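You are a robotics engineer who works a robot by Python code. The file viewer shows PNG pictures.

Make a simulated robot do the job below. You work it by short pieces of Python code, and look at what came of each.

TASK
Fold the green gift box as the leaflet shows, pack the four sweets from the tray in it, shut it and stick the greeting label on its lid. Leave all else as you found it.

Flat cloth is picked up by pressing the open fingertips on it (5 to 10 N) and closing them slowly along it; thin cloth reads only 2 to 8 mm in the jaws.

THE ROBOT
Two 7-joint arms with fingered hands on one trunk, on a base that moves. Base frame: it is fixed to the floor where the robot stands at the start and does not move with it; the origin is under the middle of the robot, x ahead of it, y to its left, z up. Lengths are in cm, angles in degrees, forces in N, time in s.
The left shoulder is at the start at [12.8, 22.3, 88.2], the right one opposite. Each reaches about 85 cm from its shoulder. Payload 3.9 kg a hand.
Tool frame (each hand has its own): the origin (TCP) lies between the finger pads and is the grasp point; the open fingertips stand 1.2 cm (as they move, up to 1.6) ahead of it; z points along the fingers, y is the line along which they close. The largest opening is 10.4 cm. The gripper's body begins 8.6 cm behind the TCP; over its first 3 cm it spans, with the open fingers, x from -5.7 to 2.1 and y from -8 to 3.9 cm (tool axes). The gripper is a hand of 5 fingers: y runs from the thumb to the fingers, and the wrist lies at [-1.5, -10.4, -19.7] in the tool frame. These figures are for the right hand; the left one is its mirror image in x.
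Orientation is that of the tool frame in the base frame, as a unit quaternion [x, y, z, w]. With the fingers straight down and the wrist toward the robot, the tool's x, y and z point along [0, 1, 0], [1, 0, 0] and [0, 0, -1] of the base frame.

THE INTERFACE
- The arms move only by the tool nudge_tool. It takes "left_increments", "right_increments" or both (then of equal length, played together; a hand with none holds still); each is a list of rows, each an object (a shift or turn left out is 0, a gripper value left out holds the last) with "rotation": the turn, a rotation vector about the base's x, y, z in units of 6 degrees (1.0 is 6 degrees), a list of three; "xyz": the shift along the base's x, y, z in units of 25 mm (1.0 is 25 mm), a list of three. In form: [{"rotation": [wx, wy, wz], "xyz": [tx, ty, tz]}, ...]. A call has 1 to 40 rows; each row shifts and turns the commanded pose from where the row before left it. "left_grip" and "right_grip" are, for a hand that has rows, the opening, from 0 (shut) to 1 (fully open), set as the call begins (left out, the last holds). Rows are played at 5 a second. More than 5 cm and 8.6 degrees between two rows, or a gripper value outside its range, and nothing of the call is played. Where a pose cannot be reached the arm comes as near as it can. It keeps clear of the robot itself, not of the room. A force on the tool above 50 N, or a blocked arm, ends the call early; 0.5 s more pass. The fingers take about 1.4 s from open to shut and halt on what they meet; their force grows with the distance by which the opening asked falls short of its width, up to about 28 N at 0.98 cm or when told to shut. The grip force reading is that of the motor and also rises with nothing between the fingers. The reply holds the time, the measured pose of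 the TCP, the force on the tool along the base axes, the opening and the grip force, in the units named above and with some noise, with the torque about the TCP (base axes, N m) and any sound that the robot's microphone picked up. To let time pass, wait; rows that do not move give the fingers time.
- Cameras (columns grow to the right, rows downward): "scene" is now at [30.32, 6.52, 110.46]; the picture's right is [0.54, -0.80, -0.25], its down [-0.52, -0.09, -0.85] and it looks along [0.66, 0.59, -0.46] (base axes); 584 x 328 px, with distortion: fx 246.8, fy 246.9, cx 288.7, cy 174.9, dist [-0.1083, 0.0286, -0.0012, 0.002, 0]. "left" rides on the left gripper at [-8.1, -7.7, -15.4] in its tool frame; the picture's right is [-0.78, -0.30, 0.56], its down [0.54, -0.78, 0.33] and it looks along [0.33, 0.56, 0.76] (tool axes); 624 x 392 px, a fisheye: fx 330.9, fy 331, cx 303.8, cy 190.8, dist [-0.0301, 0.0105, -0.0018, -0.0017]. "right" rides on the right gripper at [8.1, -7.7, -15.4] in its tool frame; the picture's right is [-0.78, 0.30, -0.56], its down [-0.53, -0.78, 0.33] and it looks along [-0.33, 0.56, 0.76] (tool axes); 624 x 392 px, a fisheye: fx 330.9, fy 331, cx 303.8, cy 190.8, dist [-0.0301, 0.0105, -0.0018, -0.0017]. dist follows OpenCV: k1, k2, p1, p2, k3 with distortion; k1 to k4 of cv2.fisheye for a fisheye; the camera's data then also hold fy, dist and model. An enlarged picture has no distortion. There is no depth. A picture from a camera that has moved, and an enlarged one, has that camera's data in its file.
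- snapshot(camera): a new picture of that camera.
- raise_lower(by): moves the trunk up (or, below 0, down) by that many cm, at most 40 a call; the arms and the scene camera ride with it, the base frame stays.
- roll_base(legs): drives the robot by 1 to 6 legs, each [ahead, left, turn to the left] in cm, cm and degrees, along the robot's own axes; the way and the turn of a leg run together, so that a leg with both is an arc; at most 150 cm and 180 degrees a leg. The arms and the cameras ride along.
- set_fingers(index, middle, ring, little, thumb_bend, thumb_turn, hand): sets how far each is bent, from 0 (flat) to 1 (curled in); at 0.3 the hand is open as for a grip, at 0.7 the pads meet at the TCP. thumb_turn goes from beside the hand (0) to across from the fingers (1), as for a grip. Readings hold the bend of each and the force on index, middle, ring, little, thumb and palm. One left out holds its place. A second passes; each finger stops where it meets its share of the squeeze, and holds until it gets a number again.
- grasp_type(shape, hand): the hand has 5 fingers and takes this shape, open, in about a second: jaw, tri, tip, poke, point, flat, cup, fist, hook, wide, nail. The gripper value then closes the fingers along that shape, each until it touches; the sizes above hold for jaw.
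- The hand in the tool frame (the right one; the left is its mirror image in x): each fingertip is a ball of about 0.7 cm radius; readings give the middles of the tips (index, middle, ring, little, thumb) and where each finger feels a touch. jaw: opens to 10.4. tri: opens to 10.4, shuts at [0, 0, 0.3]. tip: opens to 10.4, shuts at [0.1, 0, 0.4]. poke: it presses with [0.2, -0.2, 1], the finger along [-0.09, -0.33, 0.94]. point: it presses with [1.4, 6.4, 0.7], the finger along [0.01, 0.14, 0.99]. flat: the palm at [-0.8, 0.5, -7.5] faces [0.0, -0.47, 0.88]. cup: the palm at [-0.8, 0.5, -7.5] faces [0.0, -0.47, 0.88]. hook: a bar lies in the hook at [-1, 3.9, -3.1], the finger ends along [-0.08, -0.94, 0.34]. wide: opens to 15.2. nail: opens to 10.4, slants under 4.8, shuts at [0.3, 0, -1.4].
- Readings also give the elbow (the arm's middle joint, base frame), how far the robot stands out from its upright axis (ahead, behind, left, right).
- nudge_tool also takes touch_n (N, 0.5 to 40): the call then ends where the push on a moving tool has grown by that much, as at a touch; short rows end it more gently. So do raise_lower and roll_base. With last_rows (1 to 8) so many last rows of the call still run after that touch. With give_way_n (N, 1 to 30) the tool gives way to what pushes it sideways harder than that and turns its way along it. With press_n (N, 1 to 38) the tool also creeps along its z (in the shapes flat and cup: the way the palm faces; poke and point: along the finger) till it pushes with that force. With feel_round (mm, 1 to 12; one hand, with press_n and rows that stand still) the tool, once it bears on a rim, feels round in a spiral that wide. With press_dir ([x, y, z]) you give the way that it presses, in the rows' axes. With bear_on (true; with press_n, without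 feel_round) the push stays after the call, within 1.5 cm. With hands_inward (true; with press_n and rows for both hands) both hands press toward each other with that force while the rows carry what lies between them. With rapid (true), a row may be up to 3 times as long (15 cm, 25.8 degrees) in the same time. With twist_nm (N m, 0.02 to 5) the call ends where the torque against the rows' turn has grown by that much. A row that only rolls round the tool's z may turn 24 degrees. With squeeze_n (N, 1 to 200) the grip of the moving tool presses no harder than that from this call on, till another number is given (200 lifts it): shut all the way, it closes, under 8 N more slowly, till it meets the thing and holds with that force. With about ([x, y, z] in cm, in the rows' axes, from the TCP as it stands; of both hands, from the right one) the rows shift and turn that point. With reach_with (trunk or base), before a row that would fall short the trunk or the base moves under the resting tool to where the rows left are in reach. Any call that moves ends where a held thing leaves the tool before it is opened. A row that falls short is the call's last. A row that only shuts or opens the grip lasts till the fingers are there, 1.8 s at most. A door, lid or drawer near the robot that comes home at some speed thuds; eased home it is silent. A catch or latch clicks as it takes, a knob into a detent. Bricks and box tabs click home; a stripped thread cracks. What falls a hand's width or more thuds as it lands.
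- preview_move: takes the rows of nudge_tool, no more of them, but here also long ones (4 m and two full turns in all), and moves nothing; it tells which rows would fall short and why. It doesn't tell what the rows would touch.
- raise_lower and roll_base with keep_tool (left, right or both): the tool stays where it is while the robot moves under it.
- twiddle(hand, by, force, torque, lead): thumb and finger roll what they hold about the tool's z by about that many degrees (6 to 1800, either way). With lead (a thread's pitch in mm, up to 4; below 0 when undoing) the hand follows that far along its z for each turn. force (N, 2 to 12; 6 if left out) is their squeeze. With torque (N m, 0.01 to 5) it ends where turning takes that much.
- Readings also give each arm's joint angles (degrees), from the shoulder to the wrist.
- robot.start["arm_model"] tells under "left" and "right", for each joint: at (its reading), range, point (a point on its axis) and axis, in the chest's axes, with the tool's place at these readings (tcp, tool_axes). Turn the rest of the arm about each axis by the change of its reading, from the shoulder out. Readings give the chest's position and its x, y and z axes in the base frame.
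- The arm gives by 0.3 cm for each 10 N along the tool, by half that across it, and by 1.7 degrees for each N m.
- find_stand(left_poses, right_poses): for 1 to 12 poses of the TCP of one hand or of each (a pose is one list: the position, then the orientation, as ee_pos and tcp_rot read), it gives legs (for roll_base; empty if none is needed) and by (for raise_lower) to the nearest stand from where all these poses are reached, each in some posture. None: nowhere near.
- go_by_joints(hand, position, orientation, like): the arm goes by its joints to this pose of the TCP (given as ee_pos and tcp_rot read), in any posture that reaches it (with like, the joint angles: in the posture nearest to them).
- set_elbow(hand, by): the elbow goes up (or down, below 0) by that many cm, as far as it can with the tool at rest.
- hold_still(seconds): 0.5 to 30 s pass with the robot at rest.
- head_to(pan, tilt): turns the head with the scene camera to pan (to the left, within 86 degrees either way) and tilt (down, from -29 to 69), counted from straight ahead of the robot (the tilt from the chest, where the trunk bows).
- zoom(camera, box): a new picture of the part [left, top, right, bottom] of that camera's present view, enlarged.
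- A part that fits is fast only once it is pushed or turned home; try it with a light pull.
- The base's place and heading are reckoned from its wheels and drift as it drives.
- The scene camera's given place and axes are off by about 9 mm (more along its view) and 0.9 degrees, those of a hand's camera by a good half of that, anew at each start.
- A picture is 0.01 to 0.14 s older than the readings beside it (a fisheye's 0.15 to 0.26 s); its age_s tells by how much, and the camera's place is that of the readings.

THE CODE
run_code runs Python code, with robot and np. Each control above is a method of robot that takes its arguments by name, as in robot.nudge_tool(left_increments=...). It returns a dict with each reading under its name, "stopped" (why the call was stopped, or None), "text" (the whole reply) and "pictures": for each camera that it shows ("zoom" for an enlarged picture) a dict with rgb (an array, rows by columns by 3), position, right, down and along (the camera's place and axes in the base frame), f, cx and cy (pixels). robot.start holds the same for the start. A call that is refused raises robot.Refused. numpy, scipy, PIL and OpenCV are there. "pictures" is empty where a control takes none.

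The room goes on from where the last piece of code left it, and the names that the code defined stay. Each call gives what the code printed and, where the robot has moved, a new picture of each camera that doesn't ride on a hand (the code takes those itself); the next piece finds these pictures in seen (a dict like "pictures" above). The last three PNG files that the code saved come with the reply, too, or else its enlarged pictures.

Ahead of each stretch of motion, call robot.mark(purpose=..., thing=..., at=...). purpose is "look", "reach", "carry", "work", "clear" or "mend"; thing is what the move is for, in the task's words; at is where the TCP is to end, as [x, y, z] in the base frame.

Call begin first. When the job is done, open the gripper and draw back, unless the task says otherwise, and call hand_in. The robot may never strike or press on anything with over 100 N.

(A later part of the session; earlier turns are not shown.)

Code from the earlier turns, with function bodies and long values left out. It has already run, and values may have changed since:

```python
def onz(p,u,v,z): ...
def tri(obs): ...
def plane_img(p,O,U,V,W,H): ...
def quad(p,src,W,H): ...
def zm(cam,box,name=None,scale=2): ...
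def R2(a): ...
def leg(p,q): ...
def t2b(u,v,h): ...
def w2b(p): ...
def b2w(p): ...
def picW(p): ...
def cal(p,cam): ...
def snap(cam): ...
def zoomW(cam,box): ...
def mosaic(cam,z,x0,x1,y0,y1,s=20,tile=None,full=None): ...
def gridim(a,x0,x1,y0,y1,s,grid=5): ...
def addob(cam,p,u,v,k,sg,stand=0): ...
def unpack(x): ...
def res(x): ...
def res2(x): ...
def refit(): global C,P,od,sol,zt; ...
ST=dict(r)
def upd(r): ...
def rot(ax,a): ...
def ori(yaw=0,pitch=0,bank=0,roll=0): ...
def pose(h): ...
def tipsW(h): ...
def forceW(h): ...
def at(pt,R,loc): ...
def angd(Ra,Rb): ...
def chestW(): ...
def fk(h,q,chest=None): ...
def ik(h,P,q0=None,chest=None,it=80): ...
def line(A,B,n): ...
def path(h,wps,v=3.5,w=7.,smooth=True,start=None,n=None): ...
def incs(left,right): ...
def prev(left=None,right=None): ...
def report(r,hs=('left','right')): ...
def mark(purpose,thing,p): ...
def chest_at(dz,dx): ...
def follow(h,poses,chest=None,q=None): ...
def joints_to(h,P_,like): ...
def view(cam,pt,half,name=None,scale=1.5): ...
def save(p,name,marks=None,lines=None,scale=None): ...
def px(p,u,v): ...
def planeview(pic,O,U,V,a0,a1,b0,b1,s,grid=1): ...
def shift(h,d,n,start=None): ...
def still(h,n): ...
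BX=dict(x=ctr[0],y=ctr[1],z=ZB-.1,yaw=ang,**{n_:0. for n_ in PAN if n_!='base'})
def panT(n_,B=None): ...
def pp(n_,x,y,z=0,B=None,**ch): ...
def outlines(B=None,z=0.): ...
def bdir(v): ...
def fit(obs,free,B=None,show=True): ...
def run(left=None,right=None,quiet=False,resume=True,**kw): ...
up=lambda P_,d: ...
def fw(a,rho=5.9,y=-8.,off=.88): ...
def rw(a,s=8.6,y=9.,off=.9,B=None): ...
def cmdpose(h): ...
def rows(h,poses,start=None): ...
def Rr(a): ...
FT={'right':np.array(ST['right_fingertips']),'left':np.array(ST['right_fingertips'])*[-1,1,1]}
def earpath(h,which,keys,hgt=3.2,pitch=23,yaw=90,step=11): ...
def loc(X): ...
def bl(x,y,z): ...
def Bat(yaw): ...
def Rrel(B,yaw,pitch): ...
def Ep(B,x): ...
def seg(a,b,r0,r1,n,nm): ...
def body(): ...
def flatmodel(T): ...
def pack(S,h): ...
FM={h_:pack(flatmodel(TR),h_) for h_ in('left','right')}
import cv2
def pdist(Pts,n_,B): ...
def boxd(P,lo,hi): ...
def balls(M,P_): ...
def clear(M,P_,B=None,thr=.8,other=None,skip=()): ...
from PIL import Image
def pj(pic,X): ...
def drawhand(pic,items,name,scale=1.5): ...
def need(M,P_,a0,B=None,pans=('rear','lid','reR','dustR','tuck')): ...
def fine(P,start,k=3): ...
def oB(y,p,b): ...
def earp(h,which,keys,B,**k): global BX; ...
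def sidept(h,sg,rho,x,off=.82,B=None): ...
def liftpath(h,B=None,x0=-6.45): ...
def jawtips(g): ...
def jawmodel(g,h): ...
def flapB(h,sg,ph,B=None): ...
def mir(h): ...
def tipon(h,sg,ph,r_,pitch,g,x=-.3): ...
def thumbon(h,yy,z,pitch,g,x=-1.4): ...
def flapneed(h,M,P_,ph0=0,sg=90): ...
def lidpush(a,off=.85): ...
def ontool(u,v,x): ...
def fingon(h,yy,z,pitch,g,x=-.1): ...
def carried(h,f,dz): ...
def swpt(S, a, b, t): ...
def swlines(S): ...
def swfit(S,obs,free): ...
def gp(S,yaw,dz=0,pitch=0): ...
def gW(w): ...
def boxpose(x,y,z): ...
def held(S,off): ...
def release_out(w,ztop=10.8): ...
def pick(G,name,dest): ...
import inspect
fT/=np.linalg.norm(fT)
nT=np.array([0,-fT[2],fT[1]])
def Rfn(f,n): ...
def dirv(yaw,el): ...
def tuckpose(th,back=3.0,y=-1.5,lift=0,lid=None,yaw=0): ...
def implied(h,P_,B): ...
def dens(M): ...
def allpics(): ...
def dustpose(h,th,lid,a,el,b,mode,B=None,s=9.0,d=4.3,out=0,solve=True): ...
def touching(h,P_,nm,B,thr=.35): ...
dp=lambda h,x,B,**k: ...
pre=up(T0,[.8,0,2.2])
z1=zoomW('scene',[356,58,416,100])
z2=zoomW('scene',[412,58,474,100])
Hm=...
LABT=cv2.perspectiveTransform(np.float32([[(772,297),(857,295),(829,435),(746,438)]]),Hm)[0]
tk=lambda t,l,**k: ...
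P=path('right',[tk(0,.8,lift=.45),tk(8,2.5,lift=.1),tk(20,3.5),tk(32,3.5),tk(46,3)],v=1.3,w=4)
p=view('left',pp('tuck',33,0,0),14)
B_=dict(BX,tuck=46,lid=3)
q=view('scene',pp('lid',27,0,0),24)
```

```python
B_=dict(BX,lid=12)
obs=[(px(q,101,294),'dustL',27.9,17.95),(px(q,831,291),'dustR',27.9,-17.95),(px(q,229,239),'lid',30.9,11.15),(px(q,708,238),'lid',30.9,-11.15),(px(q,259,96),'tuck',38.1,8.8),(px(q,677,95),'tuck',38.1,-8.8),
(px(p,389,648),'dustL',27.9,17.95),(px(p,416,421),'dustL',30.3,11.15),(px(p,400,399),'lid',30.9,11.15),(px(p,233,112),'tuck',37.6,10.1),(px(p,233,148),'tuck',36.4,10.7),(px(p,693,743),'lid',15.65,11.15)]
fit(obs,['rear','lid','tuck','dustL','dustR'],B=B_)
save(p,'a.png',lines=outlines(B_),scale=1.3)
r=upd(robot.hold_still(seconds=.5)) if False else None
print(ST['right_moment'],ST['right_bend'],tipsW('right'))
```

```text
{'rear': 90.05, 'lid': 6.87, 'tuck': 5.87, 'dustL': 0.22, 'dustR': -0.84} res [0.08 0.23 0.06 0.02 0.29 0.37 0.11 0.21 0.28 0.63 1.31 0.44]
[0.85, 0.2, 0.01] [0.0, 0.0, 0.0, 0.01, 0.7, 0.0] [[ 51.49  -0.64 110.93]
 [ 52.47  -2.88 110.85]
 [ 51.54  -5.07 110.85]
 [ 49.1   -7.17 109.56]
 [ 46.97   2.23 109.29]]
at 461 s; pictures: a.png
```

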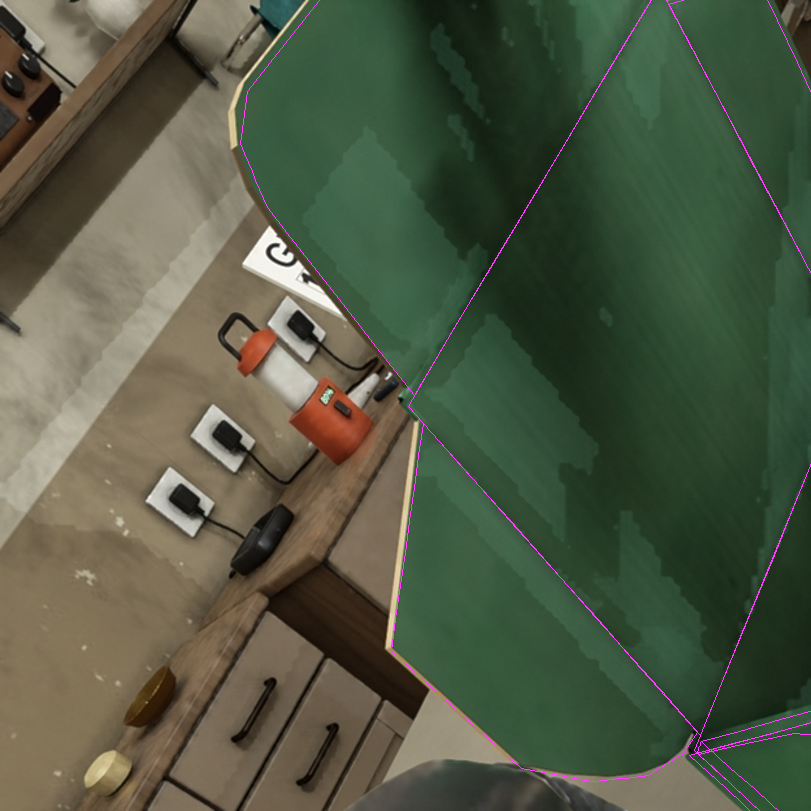

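```python
r=run(right=shift('right',[0.1,0,-1.3],5),touch_n=11,resume=False); print(tipsW('right'))
p=view('left',pp('tuck',33,0,0),14); B_=dict(BX,tuck=46,lid=3); save(p,'a.png',lines=outlines(B_),scale=1.3)
q=view('scene',pp('lid',27,0,0),24); save(q,'b.png',lines=outlines(B_),scale=1.6)
```

```text
t 462.8 stopped: None
  >> right_touch: [[1.17, 7.69, -2.61], -, [-3.23, 7.62, -2.57], -, -]
  >> right joints allow a turn about the tool's z of: [60.0, -90.0]
  >> stops so far: 1, the hardest at 54 N
  right p [ 45.94  -1.88 100.24] z [ 0.65 -0.01 -0.76] y [ 0.76 -0.01  0.65] F [-1.4   1.19  4.2 ] w 9.59 ff [2.7, 0.0, 1.5, 0.1, 0.0, 0.0]
[[ 51.53  -0.77 107.27]
 [ 52.72  -2.98 108.67]
 [ 51.61  -5.15 107.23]
 [ 49.24  -7.34 107.67]
 [ 47.12   2.07 107.43]]
at 463 s; pictures: scene, a.png, b.png
```

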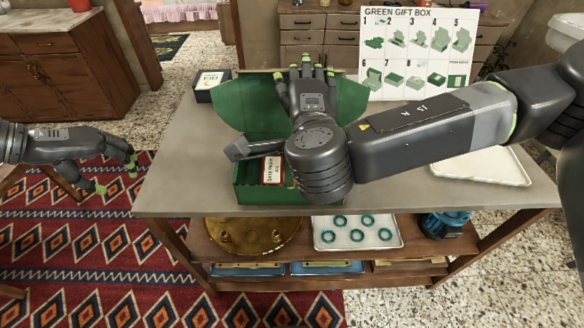

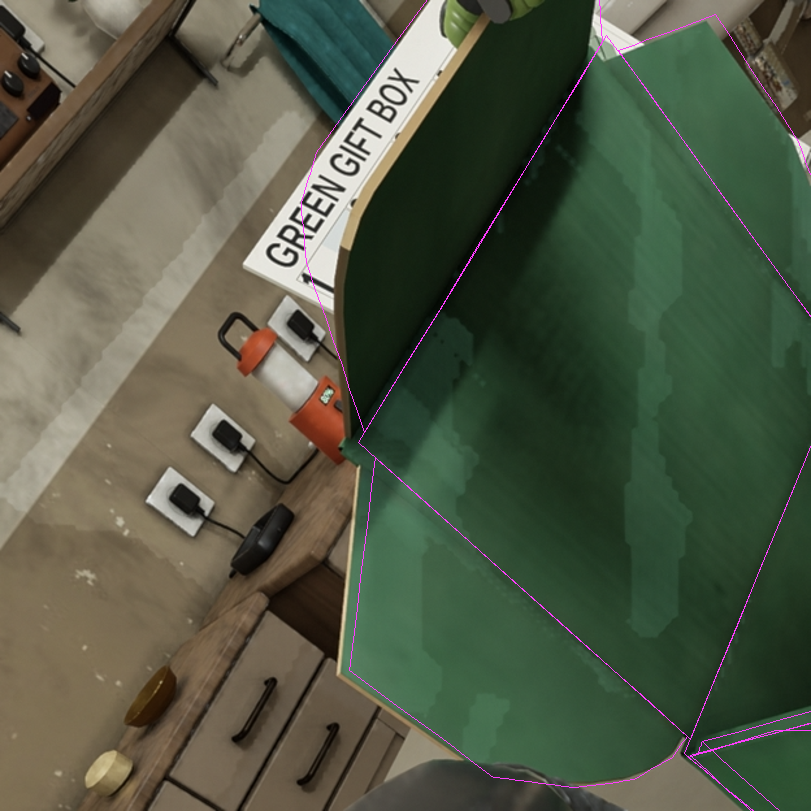

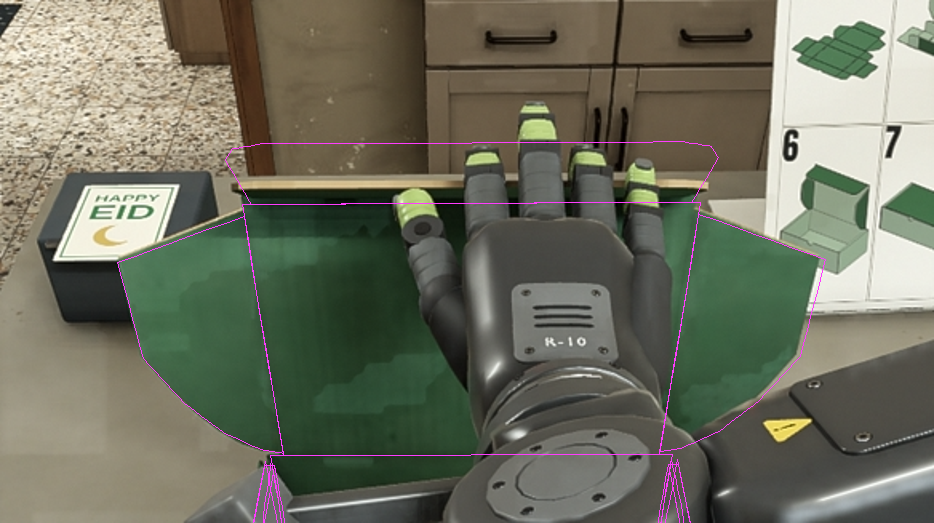

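```python
print(ST['right_bend'],ST['right_shape'],ST['right_fingertips'],ST['right_finger_force'])
B_=dict(BX,lid=2,tuck=60)
obs=[(px(q,118,261),'dustL',27.9,17.95),(px(q,820,258),'dustR',27.9,-17.95),(px(q,259,186),'tuck',38.1,8.8),(px(q,680,184),'tuck',38.1,-8.8),
(px(p,340,675),'dustL',27.9,17.95),(px(p,358,466),'dustL',30.3,11.15),(px(p,355,207),'tuck',37.6,10.1),(px(p,345,249),'tuck',36.4,10.7),(px(p,687,740),'lid',15.65,11.15)]
fit(obs,['rear','lid','tuck'],B=B_); print(pp('tuck',38.1,-2.5,0,B_))
c=pose('right'); print((pp('tuck',38.1,-2.5,0,B_)-c[0])@c[1])
h=snap('right'); save(h,'a.png',scale=1.6)
```

```text
[0.08, 0.0, 0.08, 0.01, 0.7, 0.0] flat [[1.19, 8.81, -1.69], [-1.01, 10.65, -1.96], [-3.19, 8.88, -1.58], [-5.41, 7.39, -3.45], [3.98, 5.55, -4.7]] 0.1
{'rear': 83.47, 'lid': 5.32, 'tuck': 57.29} res [0.09 0.3  0.18 0.13 0.33 0.65 0.38 0.67 0.03]
[ 49.42  -2.87 107.34]
[-0.94  7.28 -3.11]
at 463 s; pictures: a.png
```

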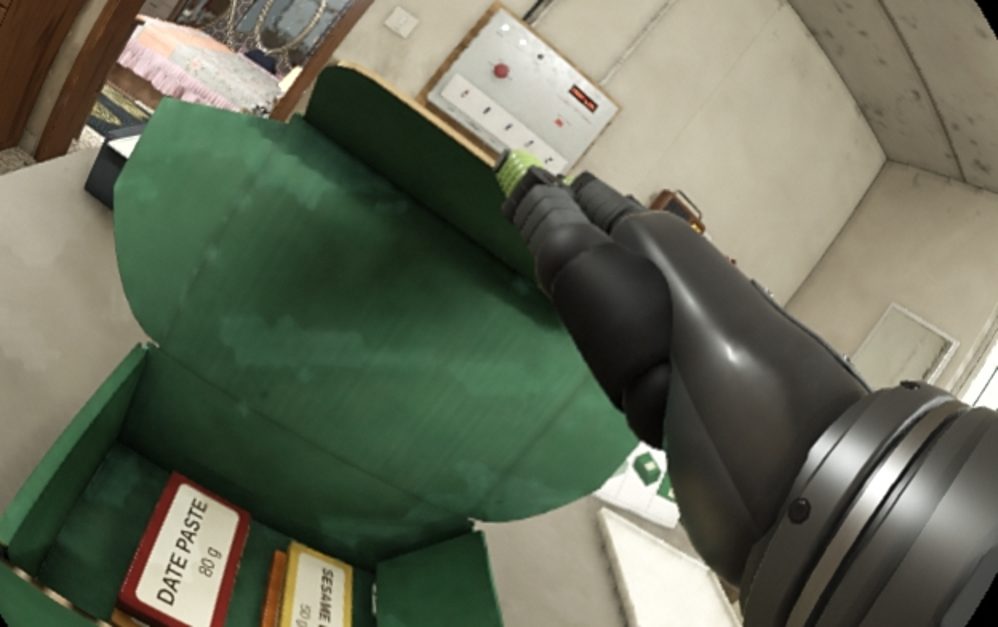

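```python
BX.update(rear=84.5,lid=4.)
def tk2(t,lift=0):
    be=np.interp(t,[45,57,80,100],[1,3,16,24]); R=Rfn(dirv(BX['yaw'],be),[0,0,-1]); return at(pp('tuck',38.1,-2.5,0,tuck=t)+[0,0,lift],R,[-1,7.35,-2.95])
P=path('right',[tk2(t) for t in(68,80,90,100)],v=1.4,w=4.5); P+=[P[-1]]*2
r=run(right=P,resume=False); print(len(P),ST['right_bend'])
p=view('left',pp('tuck',33,0,0,tuck=100),14); B_=dict(BX,tuck=100); save(p,'a.png',lines=outlines(B_),scale=1.3)
h=snap('right'); save(h,'b.png',lines=outlines(B_),scale=1.6)
```

```text
t 465.1 stopped: None
  >> left_mean force: [0.2, 0.14, 0.18]
  >> right_mean force: [0.51, -0.62, 2.41]
  >> right_touch: [[1.24, 8.37, -2.91], [-1.03, 8.39, -2.91], -, -, -]
  >> right joints allow a turn about the tool's z of: [90.0, -120.0]
  >> stops so far: 1, the hardest at 54 N
  right p [47.46 -1.64 93.85] z [ 0.89  0.   -0.46] y [ 0.46 -0.01  0.89] F [-1.22 -0.87  2.2 ] w 0.02 ff [1.6, 1.1, 0.3, 0.0, 0.0, 0.1]
9 [0.0, 0.0, 0.0, 0.0, 0.7, 0.0]
at 465 s; pictures: scene, a.png, b.png
```

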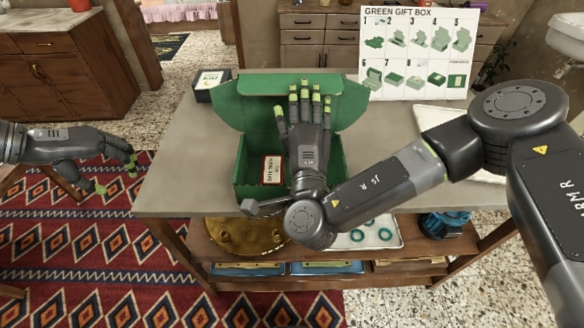

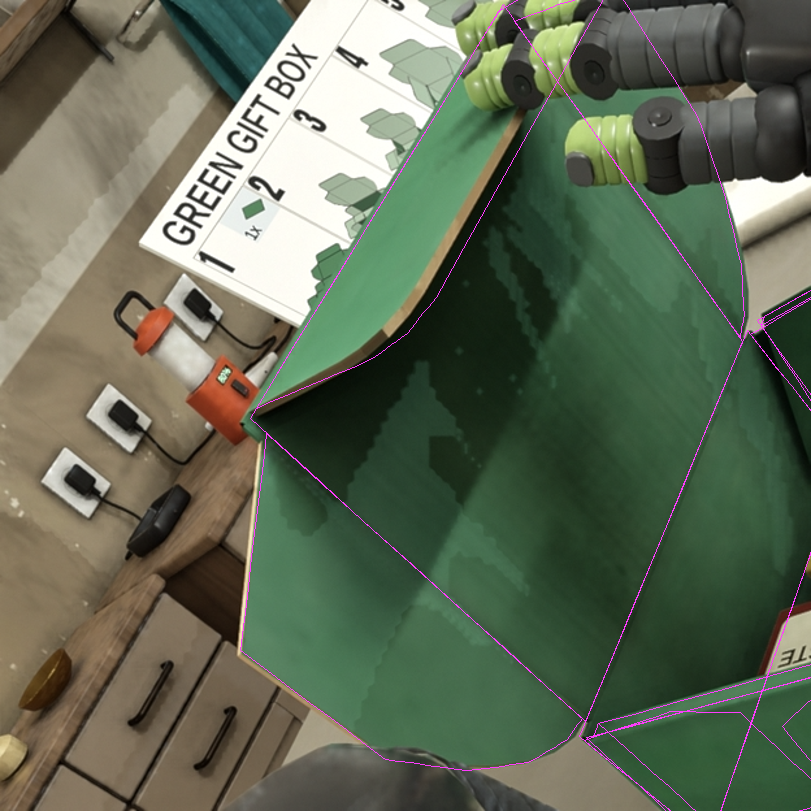

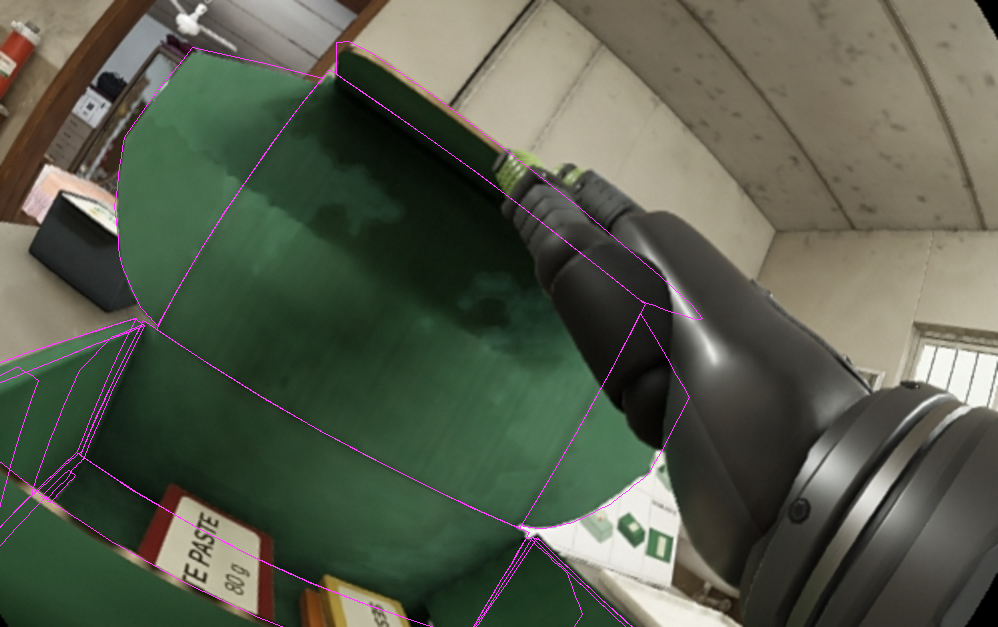

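```python
def wallhold(h,x=-1.5,lift=0,yaw=72,el=-12):
    sg=1 if h=='left' else -1; R=Rfn(dirv(BX['yaw']-sg*yaw,el),[0,0,-1])
    return at(pp('base',x,sg*11.95,7.9+lift),R,FT[h][1]-fT*2.2+nT*.8)
BX['tuck']=52
H0=wallhold('right',lift=1.2); 
t50=tk2(48,lift=1.2)
PR=path('right',[tk2(80),tk2(62),t50],v=2.2,w=6)
PR+=path('right',[up(t50,[-4.5,-5,.3]),(H0[0]+[-2,-1.5,9],Rfn(dirv(48,-8),[0,0,-1])),H0],v=3.4,start=t50)
sL=[(-6,4,40,20,4,'edge',9.0),(20,-3,38,20,4,'edge',9.0),(35,-5,32,20,4,'edge',9.0),(50,-2,23,20,4,'edge',9.0),(72,2,14,20,4,'edge',9.0)]
L0=dp('left',sL[0],BX,out=.3)
PL=path('left',[(L0[0]+[-3,5,0.5],Rfn(dirv(-44,-26),dirv(-134,-15))),L0],v=3,n=len(PR))
r=prev(left=PL,right=PR); print(len(PR),len(PL))
for k,(a_,b_) in enumerate(zip(PL,PR)):
    c=clear(FM['right'],b_,BX,1.2) if k>6 else []; c2=clear(FM['left'],a_,BX,1.2)
    if c or c2: print(k,c,c2)
print(clear(FM['left'],pose('left'),BX,3))
r=prev(left=PL+path('left',[dp('left',x,BX) for x in sL[1:]],start=L0,v=2))
```

```text
PREVIEW right hand would fall short: row 12, 13, 14 (row 12: joint 4 at its end (1 is at the shoulder); short by 0.9 cm and 2.0 degrees; another posture of the arm reaches the last pose; with reach_with the robot looks for a place from which the rows are in reach)
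left fingertips at the last pose, as now bent (base frame): [[75.1, 8.7, 99.6], [74.9, 8.1, 98.0], [74.4, 7.6, 96.5], [73.1, 6.9, 95.2], [76.8, 2.9, 101.0]]
right fingertips at the last pose, as now bent (base frame): [[101.9, 7.9, 89.5], [100.7, 10.2, 89.6], [101.8, 12.4, 89.6], [104.4, 14.6, 89.5], [106.4, 5.1, 89.8]]
22 22
20 [] ['dustL/ringf 1.2-']
21 ['sideR/ringf 0.9+', 'spineR/ringf 0.8-', 'inR/ringf 0.8-'] ['dustL/ringf 0.7-']
[]
PREVIEW every row is in reach
left fingertips at the last pose, as now bent (base frame): [[82.8, 5.8, 100.0], [83.0, 5.3, 98.4], [82.8, 4.5, 96.9], [81.9, 3.4, 95.6], [86.9, 1.3, 101.4]]
at 465 s; pictures: scene
```

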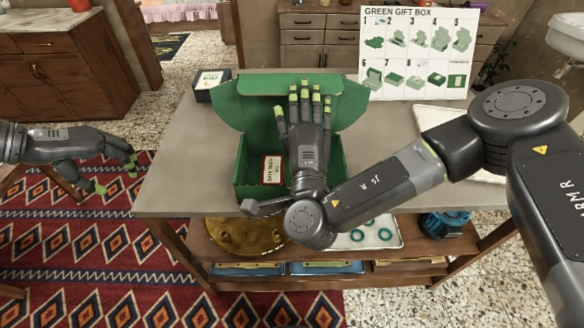

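```python
tipp=lambda h,pt,f,n=(0,0,-1): at(pt,Rfn(f,n),FT[h][1])
print(t50[0]+t50[1]@FT['right'][1], H0[0]+H0[1]@FT['right'][1])
PR=path('right',[tk2(80),tk2(62),t50],v=2.2,w=6)
PR+=path('right',[tipp('right',[49.5,-7,110],dirv(24,-6)),tipp('right',[46,-11.5,101],dirv(52,-10)),H0],v=3.4,start=t50)
PL=path('left',[(L0[0]+[-3,5,0.5],Rfn(dirv(-44,-26),dirv(-134,-15))),L0],v=3,n=len(PR))
r=prev(left=PL,right=PR); print(len(PR),len(PL))
for k,(a_,b_) in enumerate(zip(PL,PR)):
    c=clear(FM['right'],b_,BX,1.2) if k>6 else []; c2=clear(FM['left'],a_,BX,1.2)
    if c or c2: print(k,c,c2)
```

```text
[ 53.27  -2.98 110.81] [ 45.43 -10.12  89.63]
PREVIEW every row is in reach
left fingertips at the last pose, as now bent (base frame): [[75.0, 8.7, 99.6], [74.9, 8.1, 98.0], [74.4, 7.6, 96.6], [73.1, 6.9, 95.2], [76.7, 2.9, 101.0]]
right fingertips at the last pose, as now bent (base frame): [[101.8, 7.9, 89.5], [100.7, 10.1, 89.7], [101.7, 12.4, 89.6], [104.3, 14.6, 89.5], [106.4, 5.0, 89.8]]
21 21
11 ['tuck/ringf 1.2-'] []
12 ['tuck/middle 0.8-'] []
20 ['sideR/ringf 0.9+', 'spineR/ringf 0.8-', 'inR/ringf 0.8-'] ['dustL/ringf 0.7-']
at 465 s; pictures: scene
```

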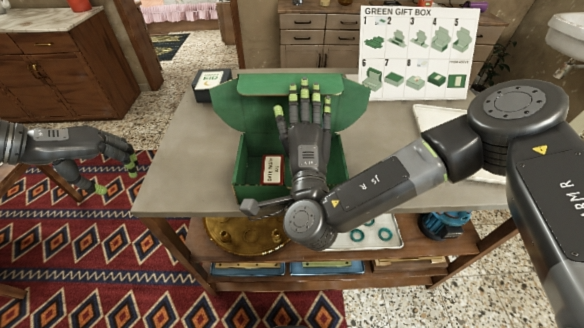

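```python
PR=path('right',[tk2(80),tk2(62),t50],v=2.2,w=6)
PR+=path('right',[tipp('right',[49,-8,110.6],dirv(26,-6)),tipp('right',[45,-13,102],dirv(54,-10)),H0],v=3.4,start=t50)
PL=path('left',[(L0[0]+[-3,5,0.5],Rfn(dirv(-44,-26),dirv(-134,-15))),L0],v=3,n=len(PR))
r=prev(left=PL,right=PR)
print([ (k,clear(FM['right'],b_,BX,1.3)) for k,b_ in enumerate(PR) if k>6 and clear(FM['right'],b_,BX,1.3)])
if 'every row' in r['text']:
    mark('reach','left dust flap of the lid',L0[0])
    upd(robot.grasp_type(shape='flat',hand='left'))
    r=run(left=PL,right=PR)
q=view('scene',pp('lid',22,0,0),25); save(q,'a.png',lines=outlines(BX),scale=2)
p=snap('left'); save(p,'b.png',lines=outlines(BX),scale=2)
h=snap('right'); save(h,'c.png',lines=outlines(BX),scale=2)
```

```text
PREVIEW every row is in reach
left fingertips at the last pose, as now bent (base frame): [[75.0, 8.7, 99.6], [74.9, 8.1, 98.0], [74.4, 7.6, 96.6], [73.1, 6.9, 95.2], [76.7, 2.9, 101.0]]
right fingertips at the last pose, as now bent (base frame): [[101.8, 7.9, 89.5], [100.7, 10.2, 89.7], [101.7, 12.4, 89.6], [104.4, 14.6, 89.5], [106.4, 5.1, 89.8]]
[(20, ['sideR/ringf 0.9+', 'spineR/ringf 0.8-', 'inR/ringf 0.8-'])]
t 471.7 stopped: None
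  >> left joints allow a turn about the tool's z of: [150.0, -140.0]
  >> right joints allow a turn about the tool's z of: [40.0, -150.0]
  >> stops so far: 1, the hardest at 54 N
  left p [48.98 15.24 99.98] z [-0.04 -0.99 -0.16] y [ 0.95  0.01 -0.31] F [ 0.1  -0.35  0.6 ] w 0.02 ff [0.1, 0.1, 0.0, 0.0, 0.0, 0.1]
  right p [ 41.8  -17.94  83.06] z [ 0.15  0.42 -0.9 ] y [0.28 0.85 0.44] F [-0.03 -0.41 -0.4 ] w 9.6 ff [0.0, 0.0, 0.0, 0.1, 0.1, 0.0]
at 472 s; pictures: scene, a.png, b.png, c.png
```

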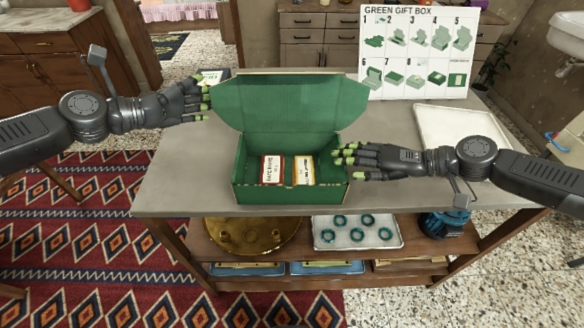

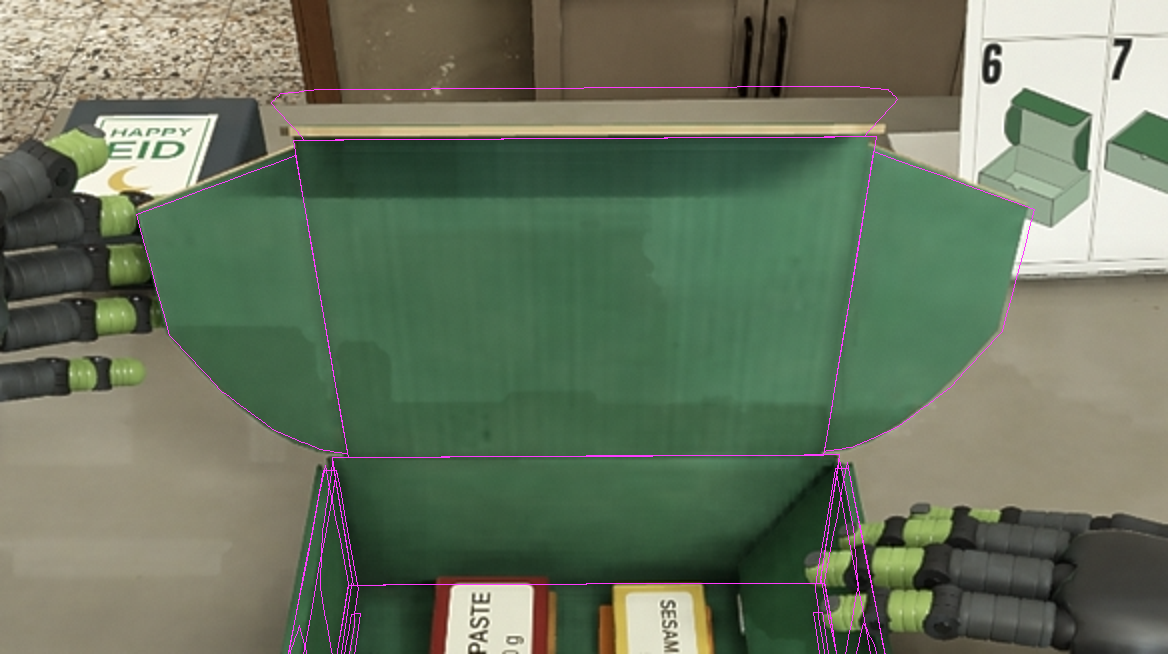

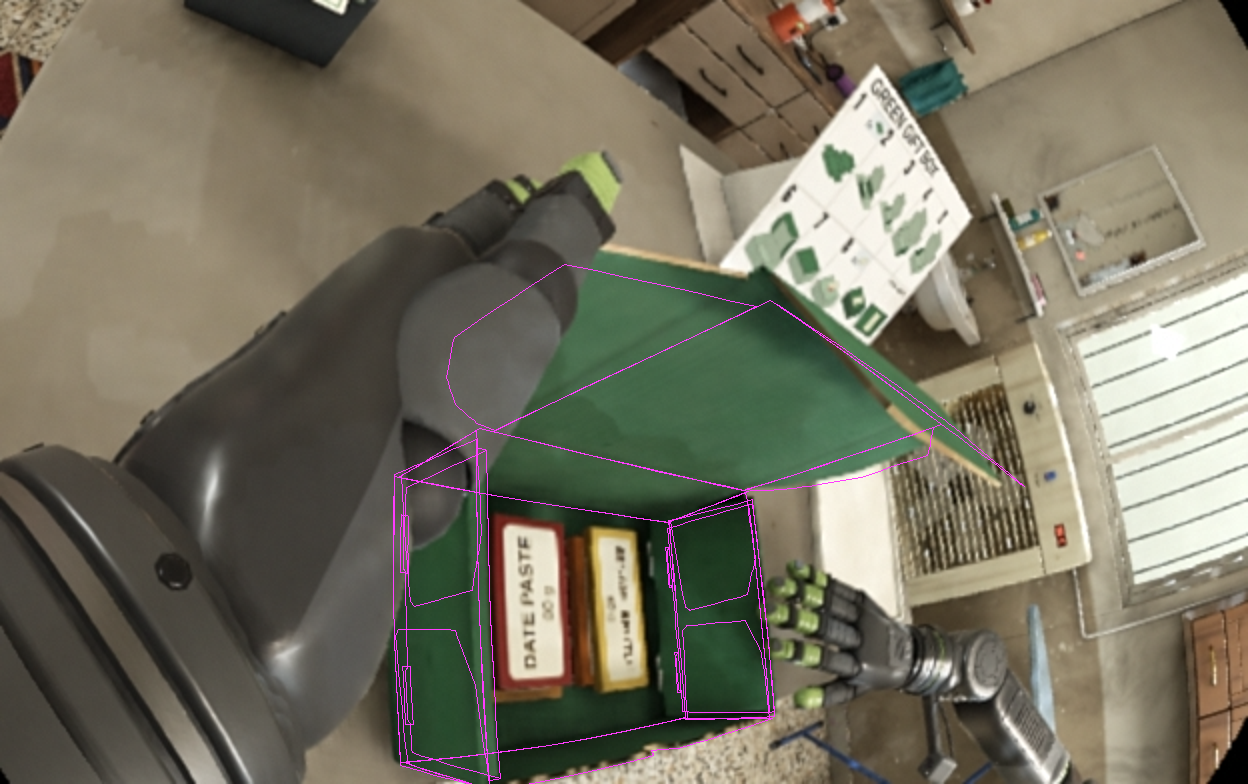

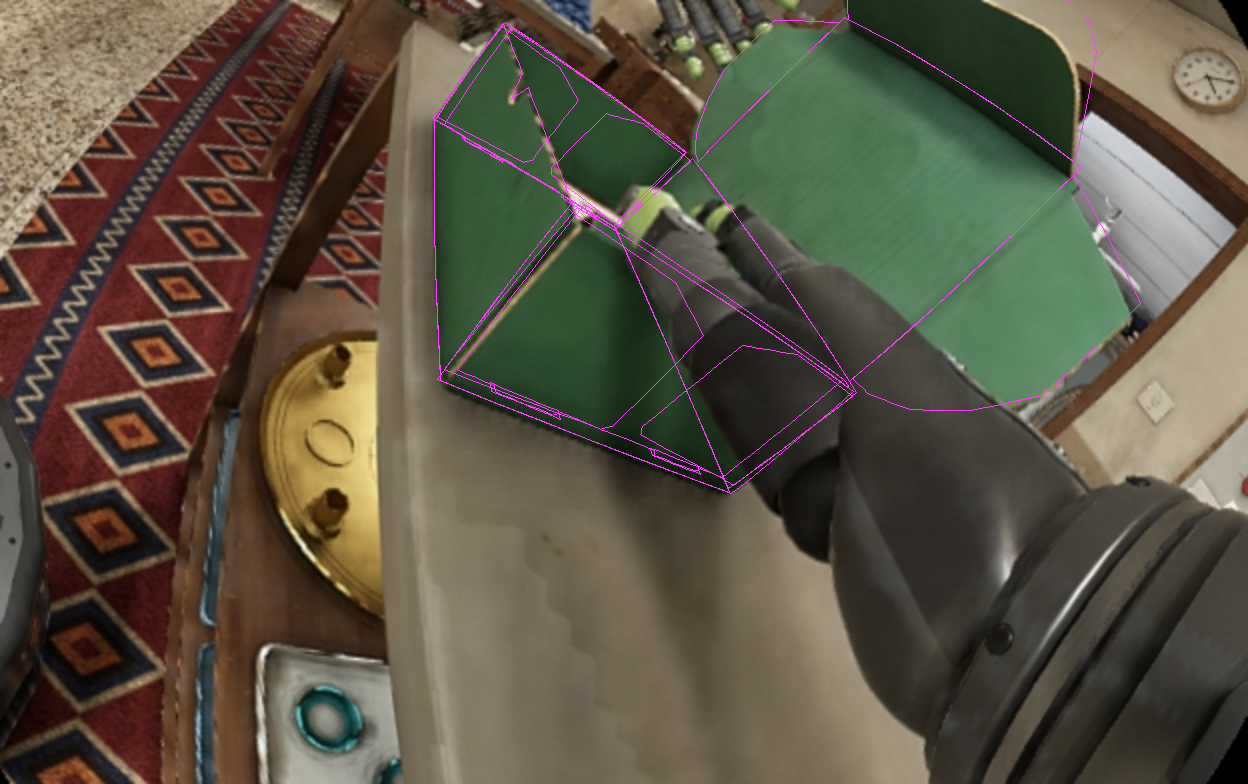

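```python
qa=view('scene',pp('base',0,-6,3),11); save(qa,'a.png',scale=2)
pa=view('left',pp('base',0,-9,3),10); save(pa,'b.png',scale=1.6)
qb=view('scene',pp('base',0,6,3),11); save(qb,'c.png',scale=2)
```

```text
at 472 s; pictures: a.png, b.png, c.png
```

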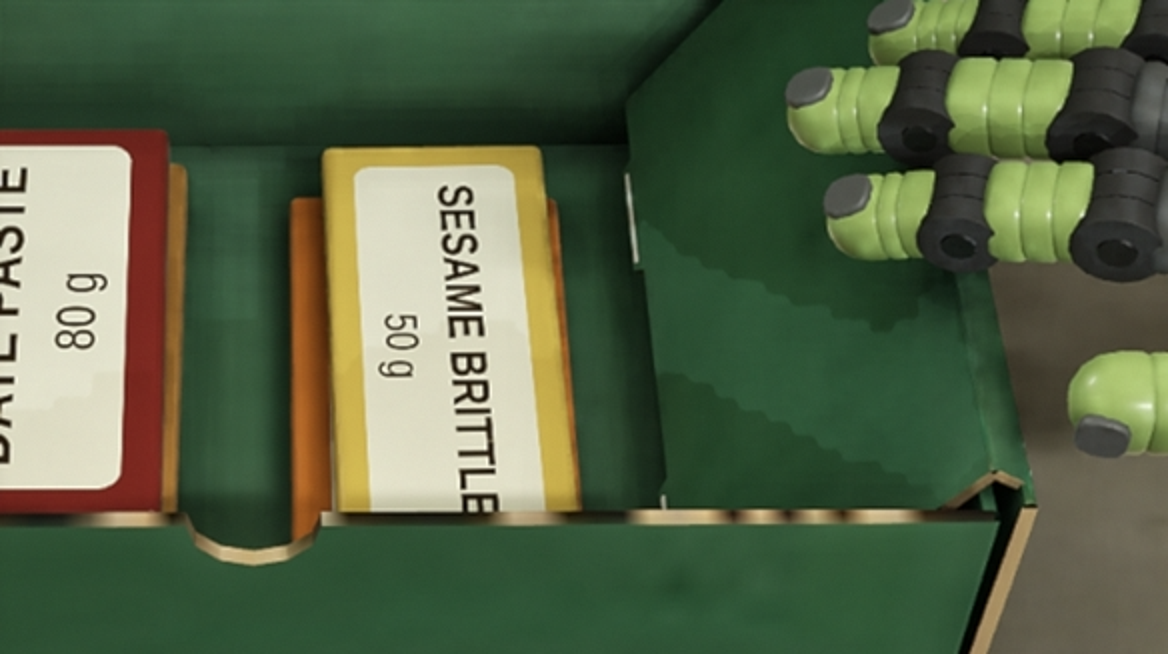

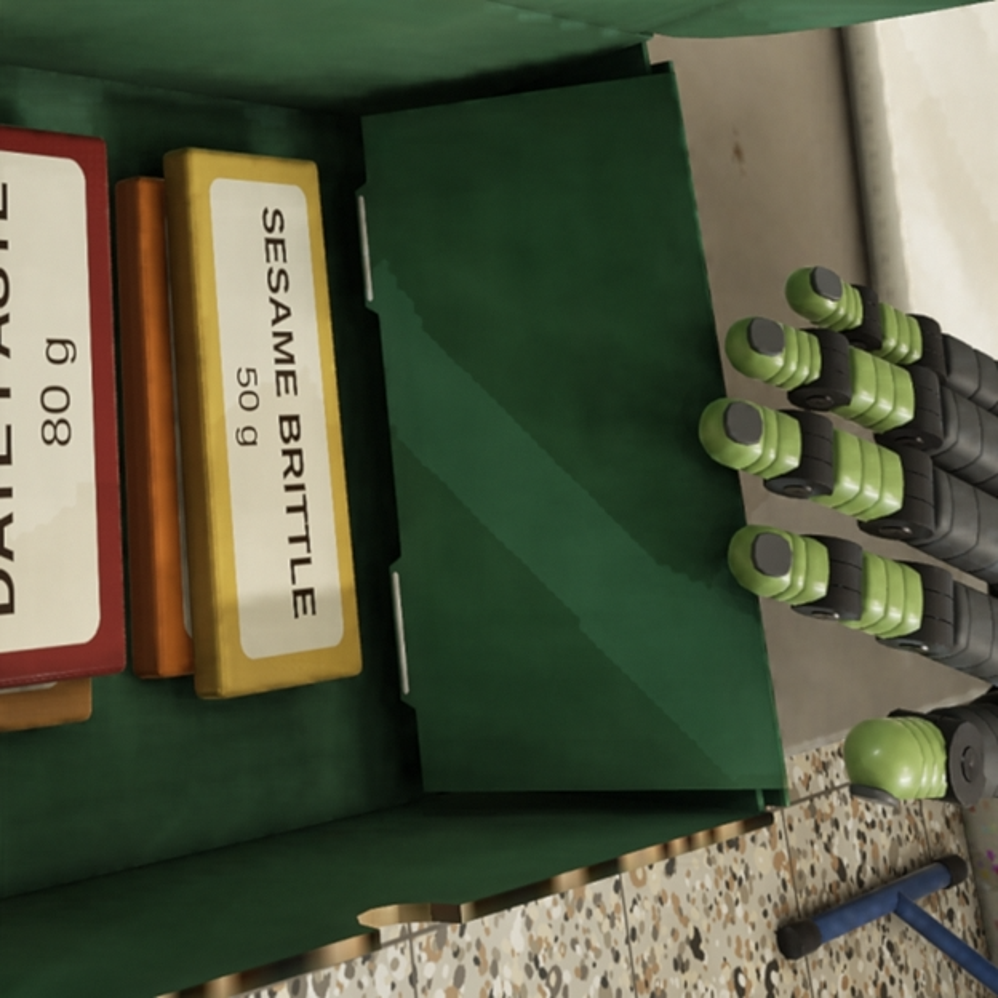

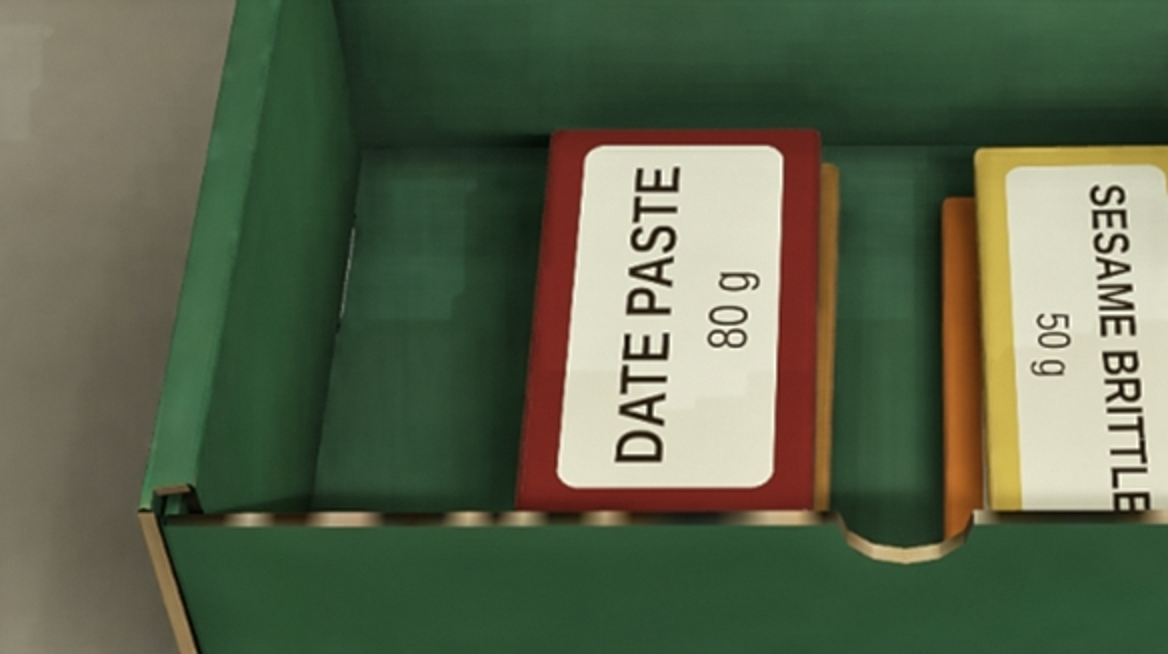

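```python
B_=dict(BX,inR=60,spineR=80)
obs=[(px(pa,362,117),'inR',7.3,-28.1),(px(pa,424,791),'inR',-7.3,-28.1),(px(pa,361,196),'inR',5.5,-28.35),(px(pa,370,300),'inR',2.8,-28.35),(px(pa,395,572),'inR',-2.8,-28.35),(px(pa,406,693),'inR',-5.5,-28.35),(px(pa,787,803),'sideR',-8,-19.95),(px(pa,669,63),'sideR',8,-19.95),
(px(qa,627,100),'inR',7.3,-28.1),(px(qa,628,175),'inR',5.5,-28.35),(px(qa,636,263),'inR',2.8,-28.35),(px(qa,663,495),'inR',-2.8,-28.35),(px(qa,996,474),'inR',-7.6,-20.55),(px(qa,1027,506),'sideR',-8,-19.95)]
fit(obs,['sideR','spineR','inR'],B=B_)
print(loc([pp('inR',0,-28.35,0,B_),pp('inR',0,-20.55,0,B_),pp('sideR',0,-19.95,0,B_)]))
import linecache
ks=[k for k in linecache.cache if '<' in k or 'code' in k or 'piece' in k]; print(len(ks),ks[:3],ks[-3:])
```

```text
{'sideR': 88.57, 'spineR': 58.28, 'inR': 89.2} res [0.17 0.2  0.09 0.35 0.06 0.31 0.23 0.16 0.03 0.12 0.1  0.09 0.04 0.05]
[[ -0.    -7.53   1.66]
 [ -0.   -11.91   8.17]
 [  0.   -12.41   7.84]]
192 ['code0', 'code1', 'code2'] ['code189', 'code190', 'code191']
at 472 s; pictures: none, as the robot has not moved
```

```python
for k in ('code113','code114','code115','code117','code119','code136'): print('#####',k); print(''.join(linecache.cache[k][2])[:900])
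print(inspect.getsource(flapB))
BX['tuck']=63; Bp=dict(BX,sideR=88.6,spineR=58.3,inR=89.2)
def fing2(yy,z,pitch,g,x=-.1,bank=0,yaw=90):
    R=rot('z',BX['yaw'])@rot('y',-bank)@ori(yaw,pitch); return at(pp('base',x,-yy,z),R,jawtips(g)[1])
for pitch,bank in((-26,0),(-26,14),(-15,8),(-10,5),(0,0)):
    S0=fing2(7.0,2.9,pitch,.5,bank=bank); S1=fing2(10.7,2.3,pitch,.12,bank=bank)
    print(pitch,bank,loc(balls((jawtips(.5),),S0)).round(1)[[0,2,4]].tolist(),clear(jawmodel(.5,'right'),S0,Bp,1.5),'|',loc(balls((jawtips(.12),),S1)).round(1)[4],clear(jawmodel(.12,'right'),S1,BX,1.5,skip=('reR','feR')))
    q_,e,ea,J=ik('right',S0); print('   ',q_.round(0),round(e,1),J[5].round(0))
```

```text
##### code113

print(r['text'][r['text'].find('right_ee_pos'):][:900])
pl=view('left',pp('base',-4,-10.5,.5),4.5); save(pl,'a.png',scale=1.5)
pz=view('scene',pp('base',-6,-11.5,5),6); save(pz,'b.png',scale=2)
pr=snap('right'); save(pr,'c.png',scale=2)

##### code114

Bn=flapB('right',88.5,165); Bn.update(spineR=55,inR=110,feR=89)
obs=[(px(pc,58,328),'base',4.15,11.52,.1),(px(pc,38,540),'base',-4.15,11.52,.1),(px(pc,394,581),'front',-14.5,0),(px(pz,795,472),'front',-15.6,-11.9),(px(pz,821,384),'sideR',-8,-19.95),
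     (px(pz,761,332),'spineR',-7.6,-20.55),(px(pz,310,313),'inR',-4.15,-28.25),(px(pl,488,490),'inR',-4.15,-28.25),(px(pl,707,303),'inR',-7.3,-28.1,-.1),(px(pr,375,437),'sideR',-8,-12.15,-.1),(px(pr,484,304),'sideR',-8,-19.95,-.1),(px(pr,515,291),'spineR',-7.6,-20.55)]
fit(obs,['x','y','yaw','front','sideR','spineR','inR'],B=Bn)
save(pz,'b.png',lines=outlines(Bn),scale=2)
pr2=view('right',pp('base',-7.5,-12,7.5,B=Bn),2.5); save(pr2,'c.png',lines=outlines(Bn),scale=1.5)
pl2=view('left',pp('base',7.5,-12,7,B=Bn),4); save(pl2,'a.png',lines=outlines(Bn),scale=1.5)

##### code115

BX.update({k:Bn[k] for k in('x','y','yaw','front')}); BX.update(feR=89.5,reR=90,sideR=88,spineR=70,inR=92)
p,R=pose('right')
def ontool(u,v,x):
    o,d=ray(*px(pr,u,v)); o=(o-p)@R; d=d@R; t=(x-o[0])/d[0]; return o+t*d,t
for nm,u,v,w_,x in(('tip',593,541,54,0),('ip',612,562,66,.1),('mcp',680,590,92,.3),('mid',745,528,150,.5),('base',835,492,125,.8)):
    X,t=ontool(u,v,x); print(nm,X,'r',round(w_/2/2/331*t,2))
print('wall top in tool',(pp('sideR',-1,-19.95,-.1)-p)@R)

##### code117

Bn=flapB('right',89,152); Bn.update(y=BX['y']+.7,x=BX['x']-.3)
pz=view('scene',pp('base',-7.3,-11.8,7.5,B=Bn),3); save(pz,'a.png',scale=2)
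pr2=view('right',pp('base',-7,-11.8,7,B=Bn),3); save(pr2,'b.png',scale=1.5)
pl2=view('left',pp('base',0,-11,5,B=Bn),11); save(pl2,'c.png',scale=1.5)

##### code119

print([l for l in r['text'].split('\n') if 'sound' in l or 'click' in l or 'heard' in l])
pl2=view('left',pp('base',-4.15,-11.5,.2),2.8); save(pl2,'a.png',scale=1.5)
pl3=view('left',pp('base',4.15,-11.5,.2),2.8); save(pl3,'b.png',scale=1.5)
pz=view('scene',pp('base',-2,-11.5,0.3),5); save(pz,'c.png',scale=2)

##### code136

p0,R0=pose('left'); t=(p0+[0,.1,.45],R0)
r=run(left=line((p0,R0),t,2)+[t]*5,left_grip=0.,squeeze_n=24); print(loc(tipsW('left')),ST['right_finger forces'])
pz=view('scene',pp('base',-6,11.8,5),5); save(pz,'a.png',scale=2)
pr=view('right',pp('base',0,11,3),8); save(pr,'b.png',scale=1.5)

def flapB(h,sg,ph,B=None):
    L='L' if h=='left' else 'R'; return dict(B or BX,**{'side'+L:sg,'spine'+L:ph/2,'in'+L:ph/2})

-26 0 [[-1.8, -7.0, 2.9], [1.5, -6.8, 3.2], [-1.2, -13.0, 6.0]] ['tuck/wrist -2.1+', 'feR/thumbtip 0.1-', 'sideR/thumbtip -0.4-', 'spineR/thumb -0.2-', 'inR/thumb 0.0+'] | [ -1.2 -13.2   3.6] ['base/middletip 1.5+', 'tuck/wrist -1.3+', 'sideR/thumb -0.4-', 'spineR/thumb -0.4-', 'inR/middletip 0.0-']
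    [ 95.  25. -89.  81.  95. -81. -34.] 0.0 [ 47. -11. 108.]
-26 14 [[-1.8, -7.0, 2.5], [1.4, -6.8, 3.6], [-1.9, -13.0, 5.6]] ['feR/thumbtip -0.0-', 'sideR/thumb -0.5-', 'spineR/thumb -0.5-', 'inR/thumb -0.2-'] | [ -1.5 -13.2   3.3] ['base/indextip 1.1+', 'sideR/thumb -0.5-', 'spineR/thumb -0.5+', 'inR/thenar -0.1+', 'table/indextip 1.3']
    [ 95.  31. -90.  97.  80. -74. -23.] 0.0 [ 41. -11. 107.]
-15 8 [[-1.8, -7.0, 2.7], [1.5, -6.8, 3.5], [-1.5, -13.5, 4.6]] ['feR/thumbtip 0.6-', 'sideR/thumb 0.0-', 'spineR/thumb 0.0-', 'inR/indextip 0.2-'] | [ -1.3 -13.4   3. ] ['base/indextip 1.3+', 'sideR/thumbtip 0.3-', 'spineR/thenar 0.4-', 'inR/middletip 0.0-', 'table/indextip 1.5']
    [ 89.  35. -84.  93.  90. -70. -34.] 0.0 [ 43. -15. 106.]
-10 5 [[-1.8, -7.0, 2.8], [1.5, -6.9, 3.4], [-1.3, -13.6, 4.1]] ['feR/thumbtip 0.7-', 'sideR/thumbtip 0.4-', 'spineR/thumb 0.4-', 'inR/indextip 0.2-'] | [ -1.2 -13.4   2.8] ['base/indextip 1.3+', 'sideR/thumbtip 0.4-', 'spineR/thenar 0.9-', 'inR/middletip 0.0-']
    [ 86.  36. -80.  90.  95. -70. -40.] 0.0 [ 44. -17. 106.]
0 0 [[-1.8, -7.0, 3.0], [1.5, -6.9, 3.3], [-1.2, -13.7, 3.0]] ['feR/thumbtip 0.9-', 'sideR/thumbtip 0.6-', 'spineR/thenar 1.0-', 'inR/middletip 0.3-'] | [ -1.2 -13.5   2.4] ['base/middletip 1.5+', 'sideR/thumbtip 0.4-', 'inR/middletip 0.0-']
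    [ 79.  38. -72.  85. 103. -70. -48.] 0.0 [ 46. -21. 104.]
at 472 s; pictures: none, as the robot has not moved
```

```python
pt_,bk_=-20,10
S0=fing2(6.9,3.1,pt_,.52,bank=bk_,x=.2); Spre=up(S0,[-1.2,-.3,6.6])
c=pose('right')
P=path('right',[up(c,[0,.5,3.]),Spre],v=2.6,w=7)
for k,b_ in enumerate(P):
    cc=clear(FM['right'],b_,Bp,1.0)
    if cc: print(k,cc)
print(len(P),clear(jawmodel(1,'right'),Spre,Bp,1.5), clear(jawmodel(.7,'right'),Spre,Bp,1.5))
P2=path('right',[up(S0,[-.3,-.1,2.5]),S0],v=1.6,start=Spre)
for k,b_ in enumerate(P2): print(k,clear(jawmodel(.52,'right'),b_,Bp,1.0))
print(loc(balls((jawtips(.52),),S0)).round(1))
r=prev(right=P+P2)
sw=[swpt(dict(x=0,y=0,ang=0,L=1,W=1,H=1,z=0),0,0,0)]
print('sesame corner',loc([onz(*px(qa,541,148),81.95),onz(*px(qa,580,505),81.95),onz(*px(qa,556,202),81.05)]))
```

```text
10 [] []
0 []
1 []
2 ['sideR/thumbtip 0.5-', 'spineR/thumbtip 0.5-', 'inR/thumbtip 0.8+']
3 ['feR/thumbtip 0.8-', 'sideR/thumbtip 0.2-', 'spineR/thumbtip 0.3-', 'inR/thumbtip 0.8+']
4 ['feR/thumbtip 0.5-', 'sideR/thumbtip 0.1-', 'spineR/thumbtip 0.2-', 'inR/thumb 0.7+']
5 ['feR/thumbtip 0.5-', 'sideR/thumb 0.1-', 'spineR/thumb 0.1-', 'inR/thumb 0.3+']
[[ -1.5  -6.9   2.9]
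 [  0.2  -6.9   3.1]
 [  1.8  -6.7   3.7]
 [  3.   -6.2   5.6]
 [ -1.3 -13.4   5.4]]
PREVIEW every row is in reach
right fingertips at the last pose, as now bent (base frame): [[91.9, 5.9, 84.0], [90.4, 7.9, 83.6], [90.5, 10.1, 84.6], [91.6, 12.3, 86.8], [95.7, 3.5, 86.9]]
sesame corner [[ 6.06 -5.8   1.75]
 [-3.23 -5.96  1.75]
 [ 5.39 -6.12  0.85]]
at 472 s; pictures: scene
```

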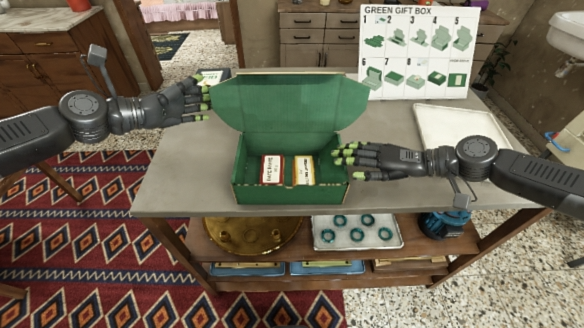

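```python
S0=fing2(7.0,3.1,pt_,.55,bank=bk_,x=.2); Spre=up(S0,[-1.2,-.3,6.6])
mark('mend','right inner wall of the gift box',S0[0])
r=run(right=path('right',[up(c,[0,.5,3.]),Spre],v=2.6,w=7),quiet=True)
upd(robot.grasp_type(shape='jaw',hand='right'))
P2=[pose('right')]+path('right',[up(S0,[-.3,-.1,2.5]),S0],v=1.4)
r=run(right=P2,right_grip=.56,touch_n=5); print(loc(tipsW('right')))
qa=view('scene',pp('base',0,-8,4),11); save(qa,'a.png',scale=2)
pa=view('left',pp('base',0,-9,3),10); save(pa,'b.png',scale=1.4)
```

```text
t 480.5 stopped: None
  >> right joints allow a turn about the tool's z of: [180.0, -150.0]
  >> stops so far: 1, the hardest at 54 N
  right p [ 44.95 -10.42  85.1 ] z [ 0.16 -0.35 -0.92] y [ 0.07  0.94 -0.34] F [-0.15 -1.11 -0.3 ] w 5.84 ff [0.1, 0.1, 0.1, 0.1, 0.1, 0.0]
[[ -1.51  -6.89   3.24]
 [  0.08  -6.82   3.48]
 [  1.74  -6.66   4.14]
 [  2.97  -6.05   5.41]
 [ -1.47 -13.73   5.88]]
at 480 s; pictures: scene, a.png, b.png
```

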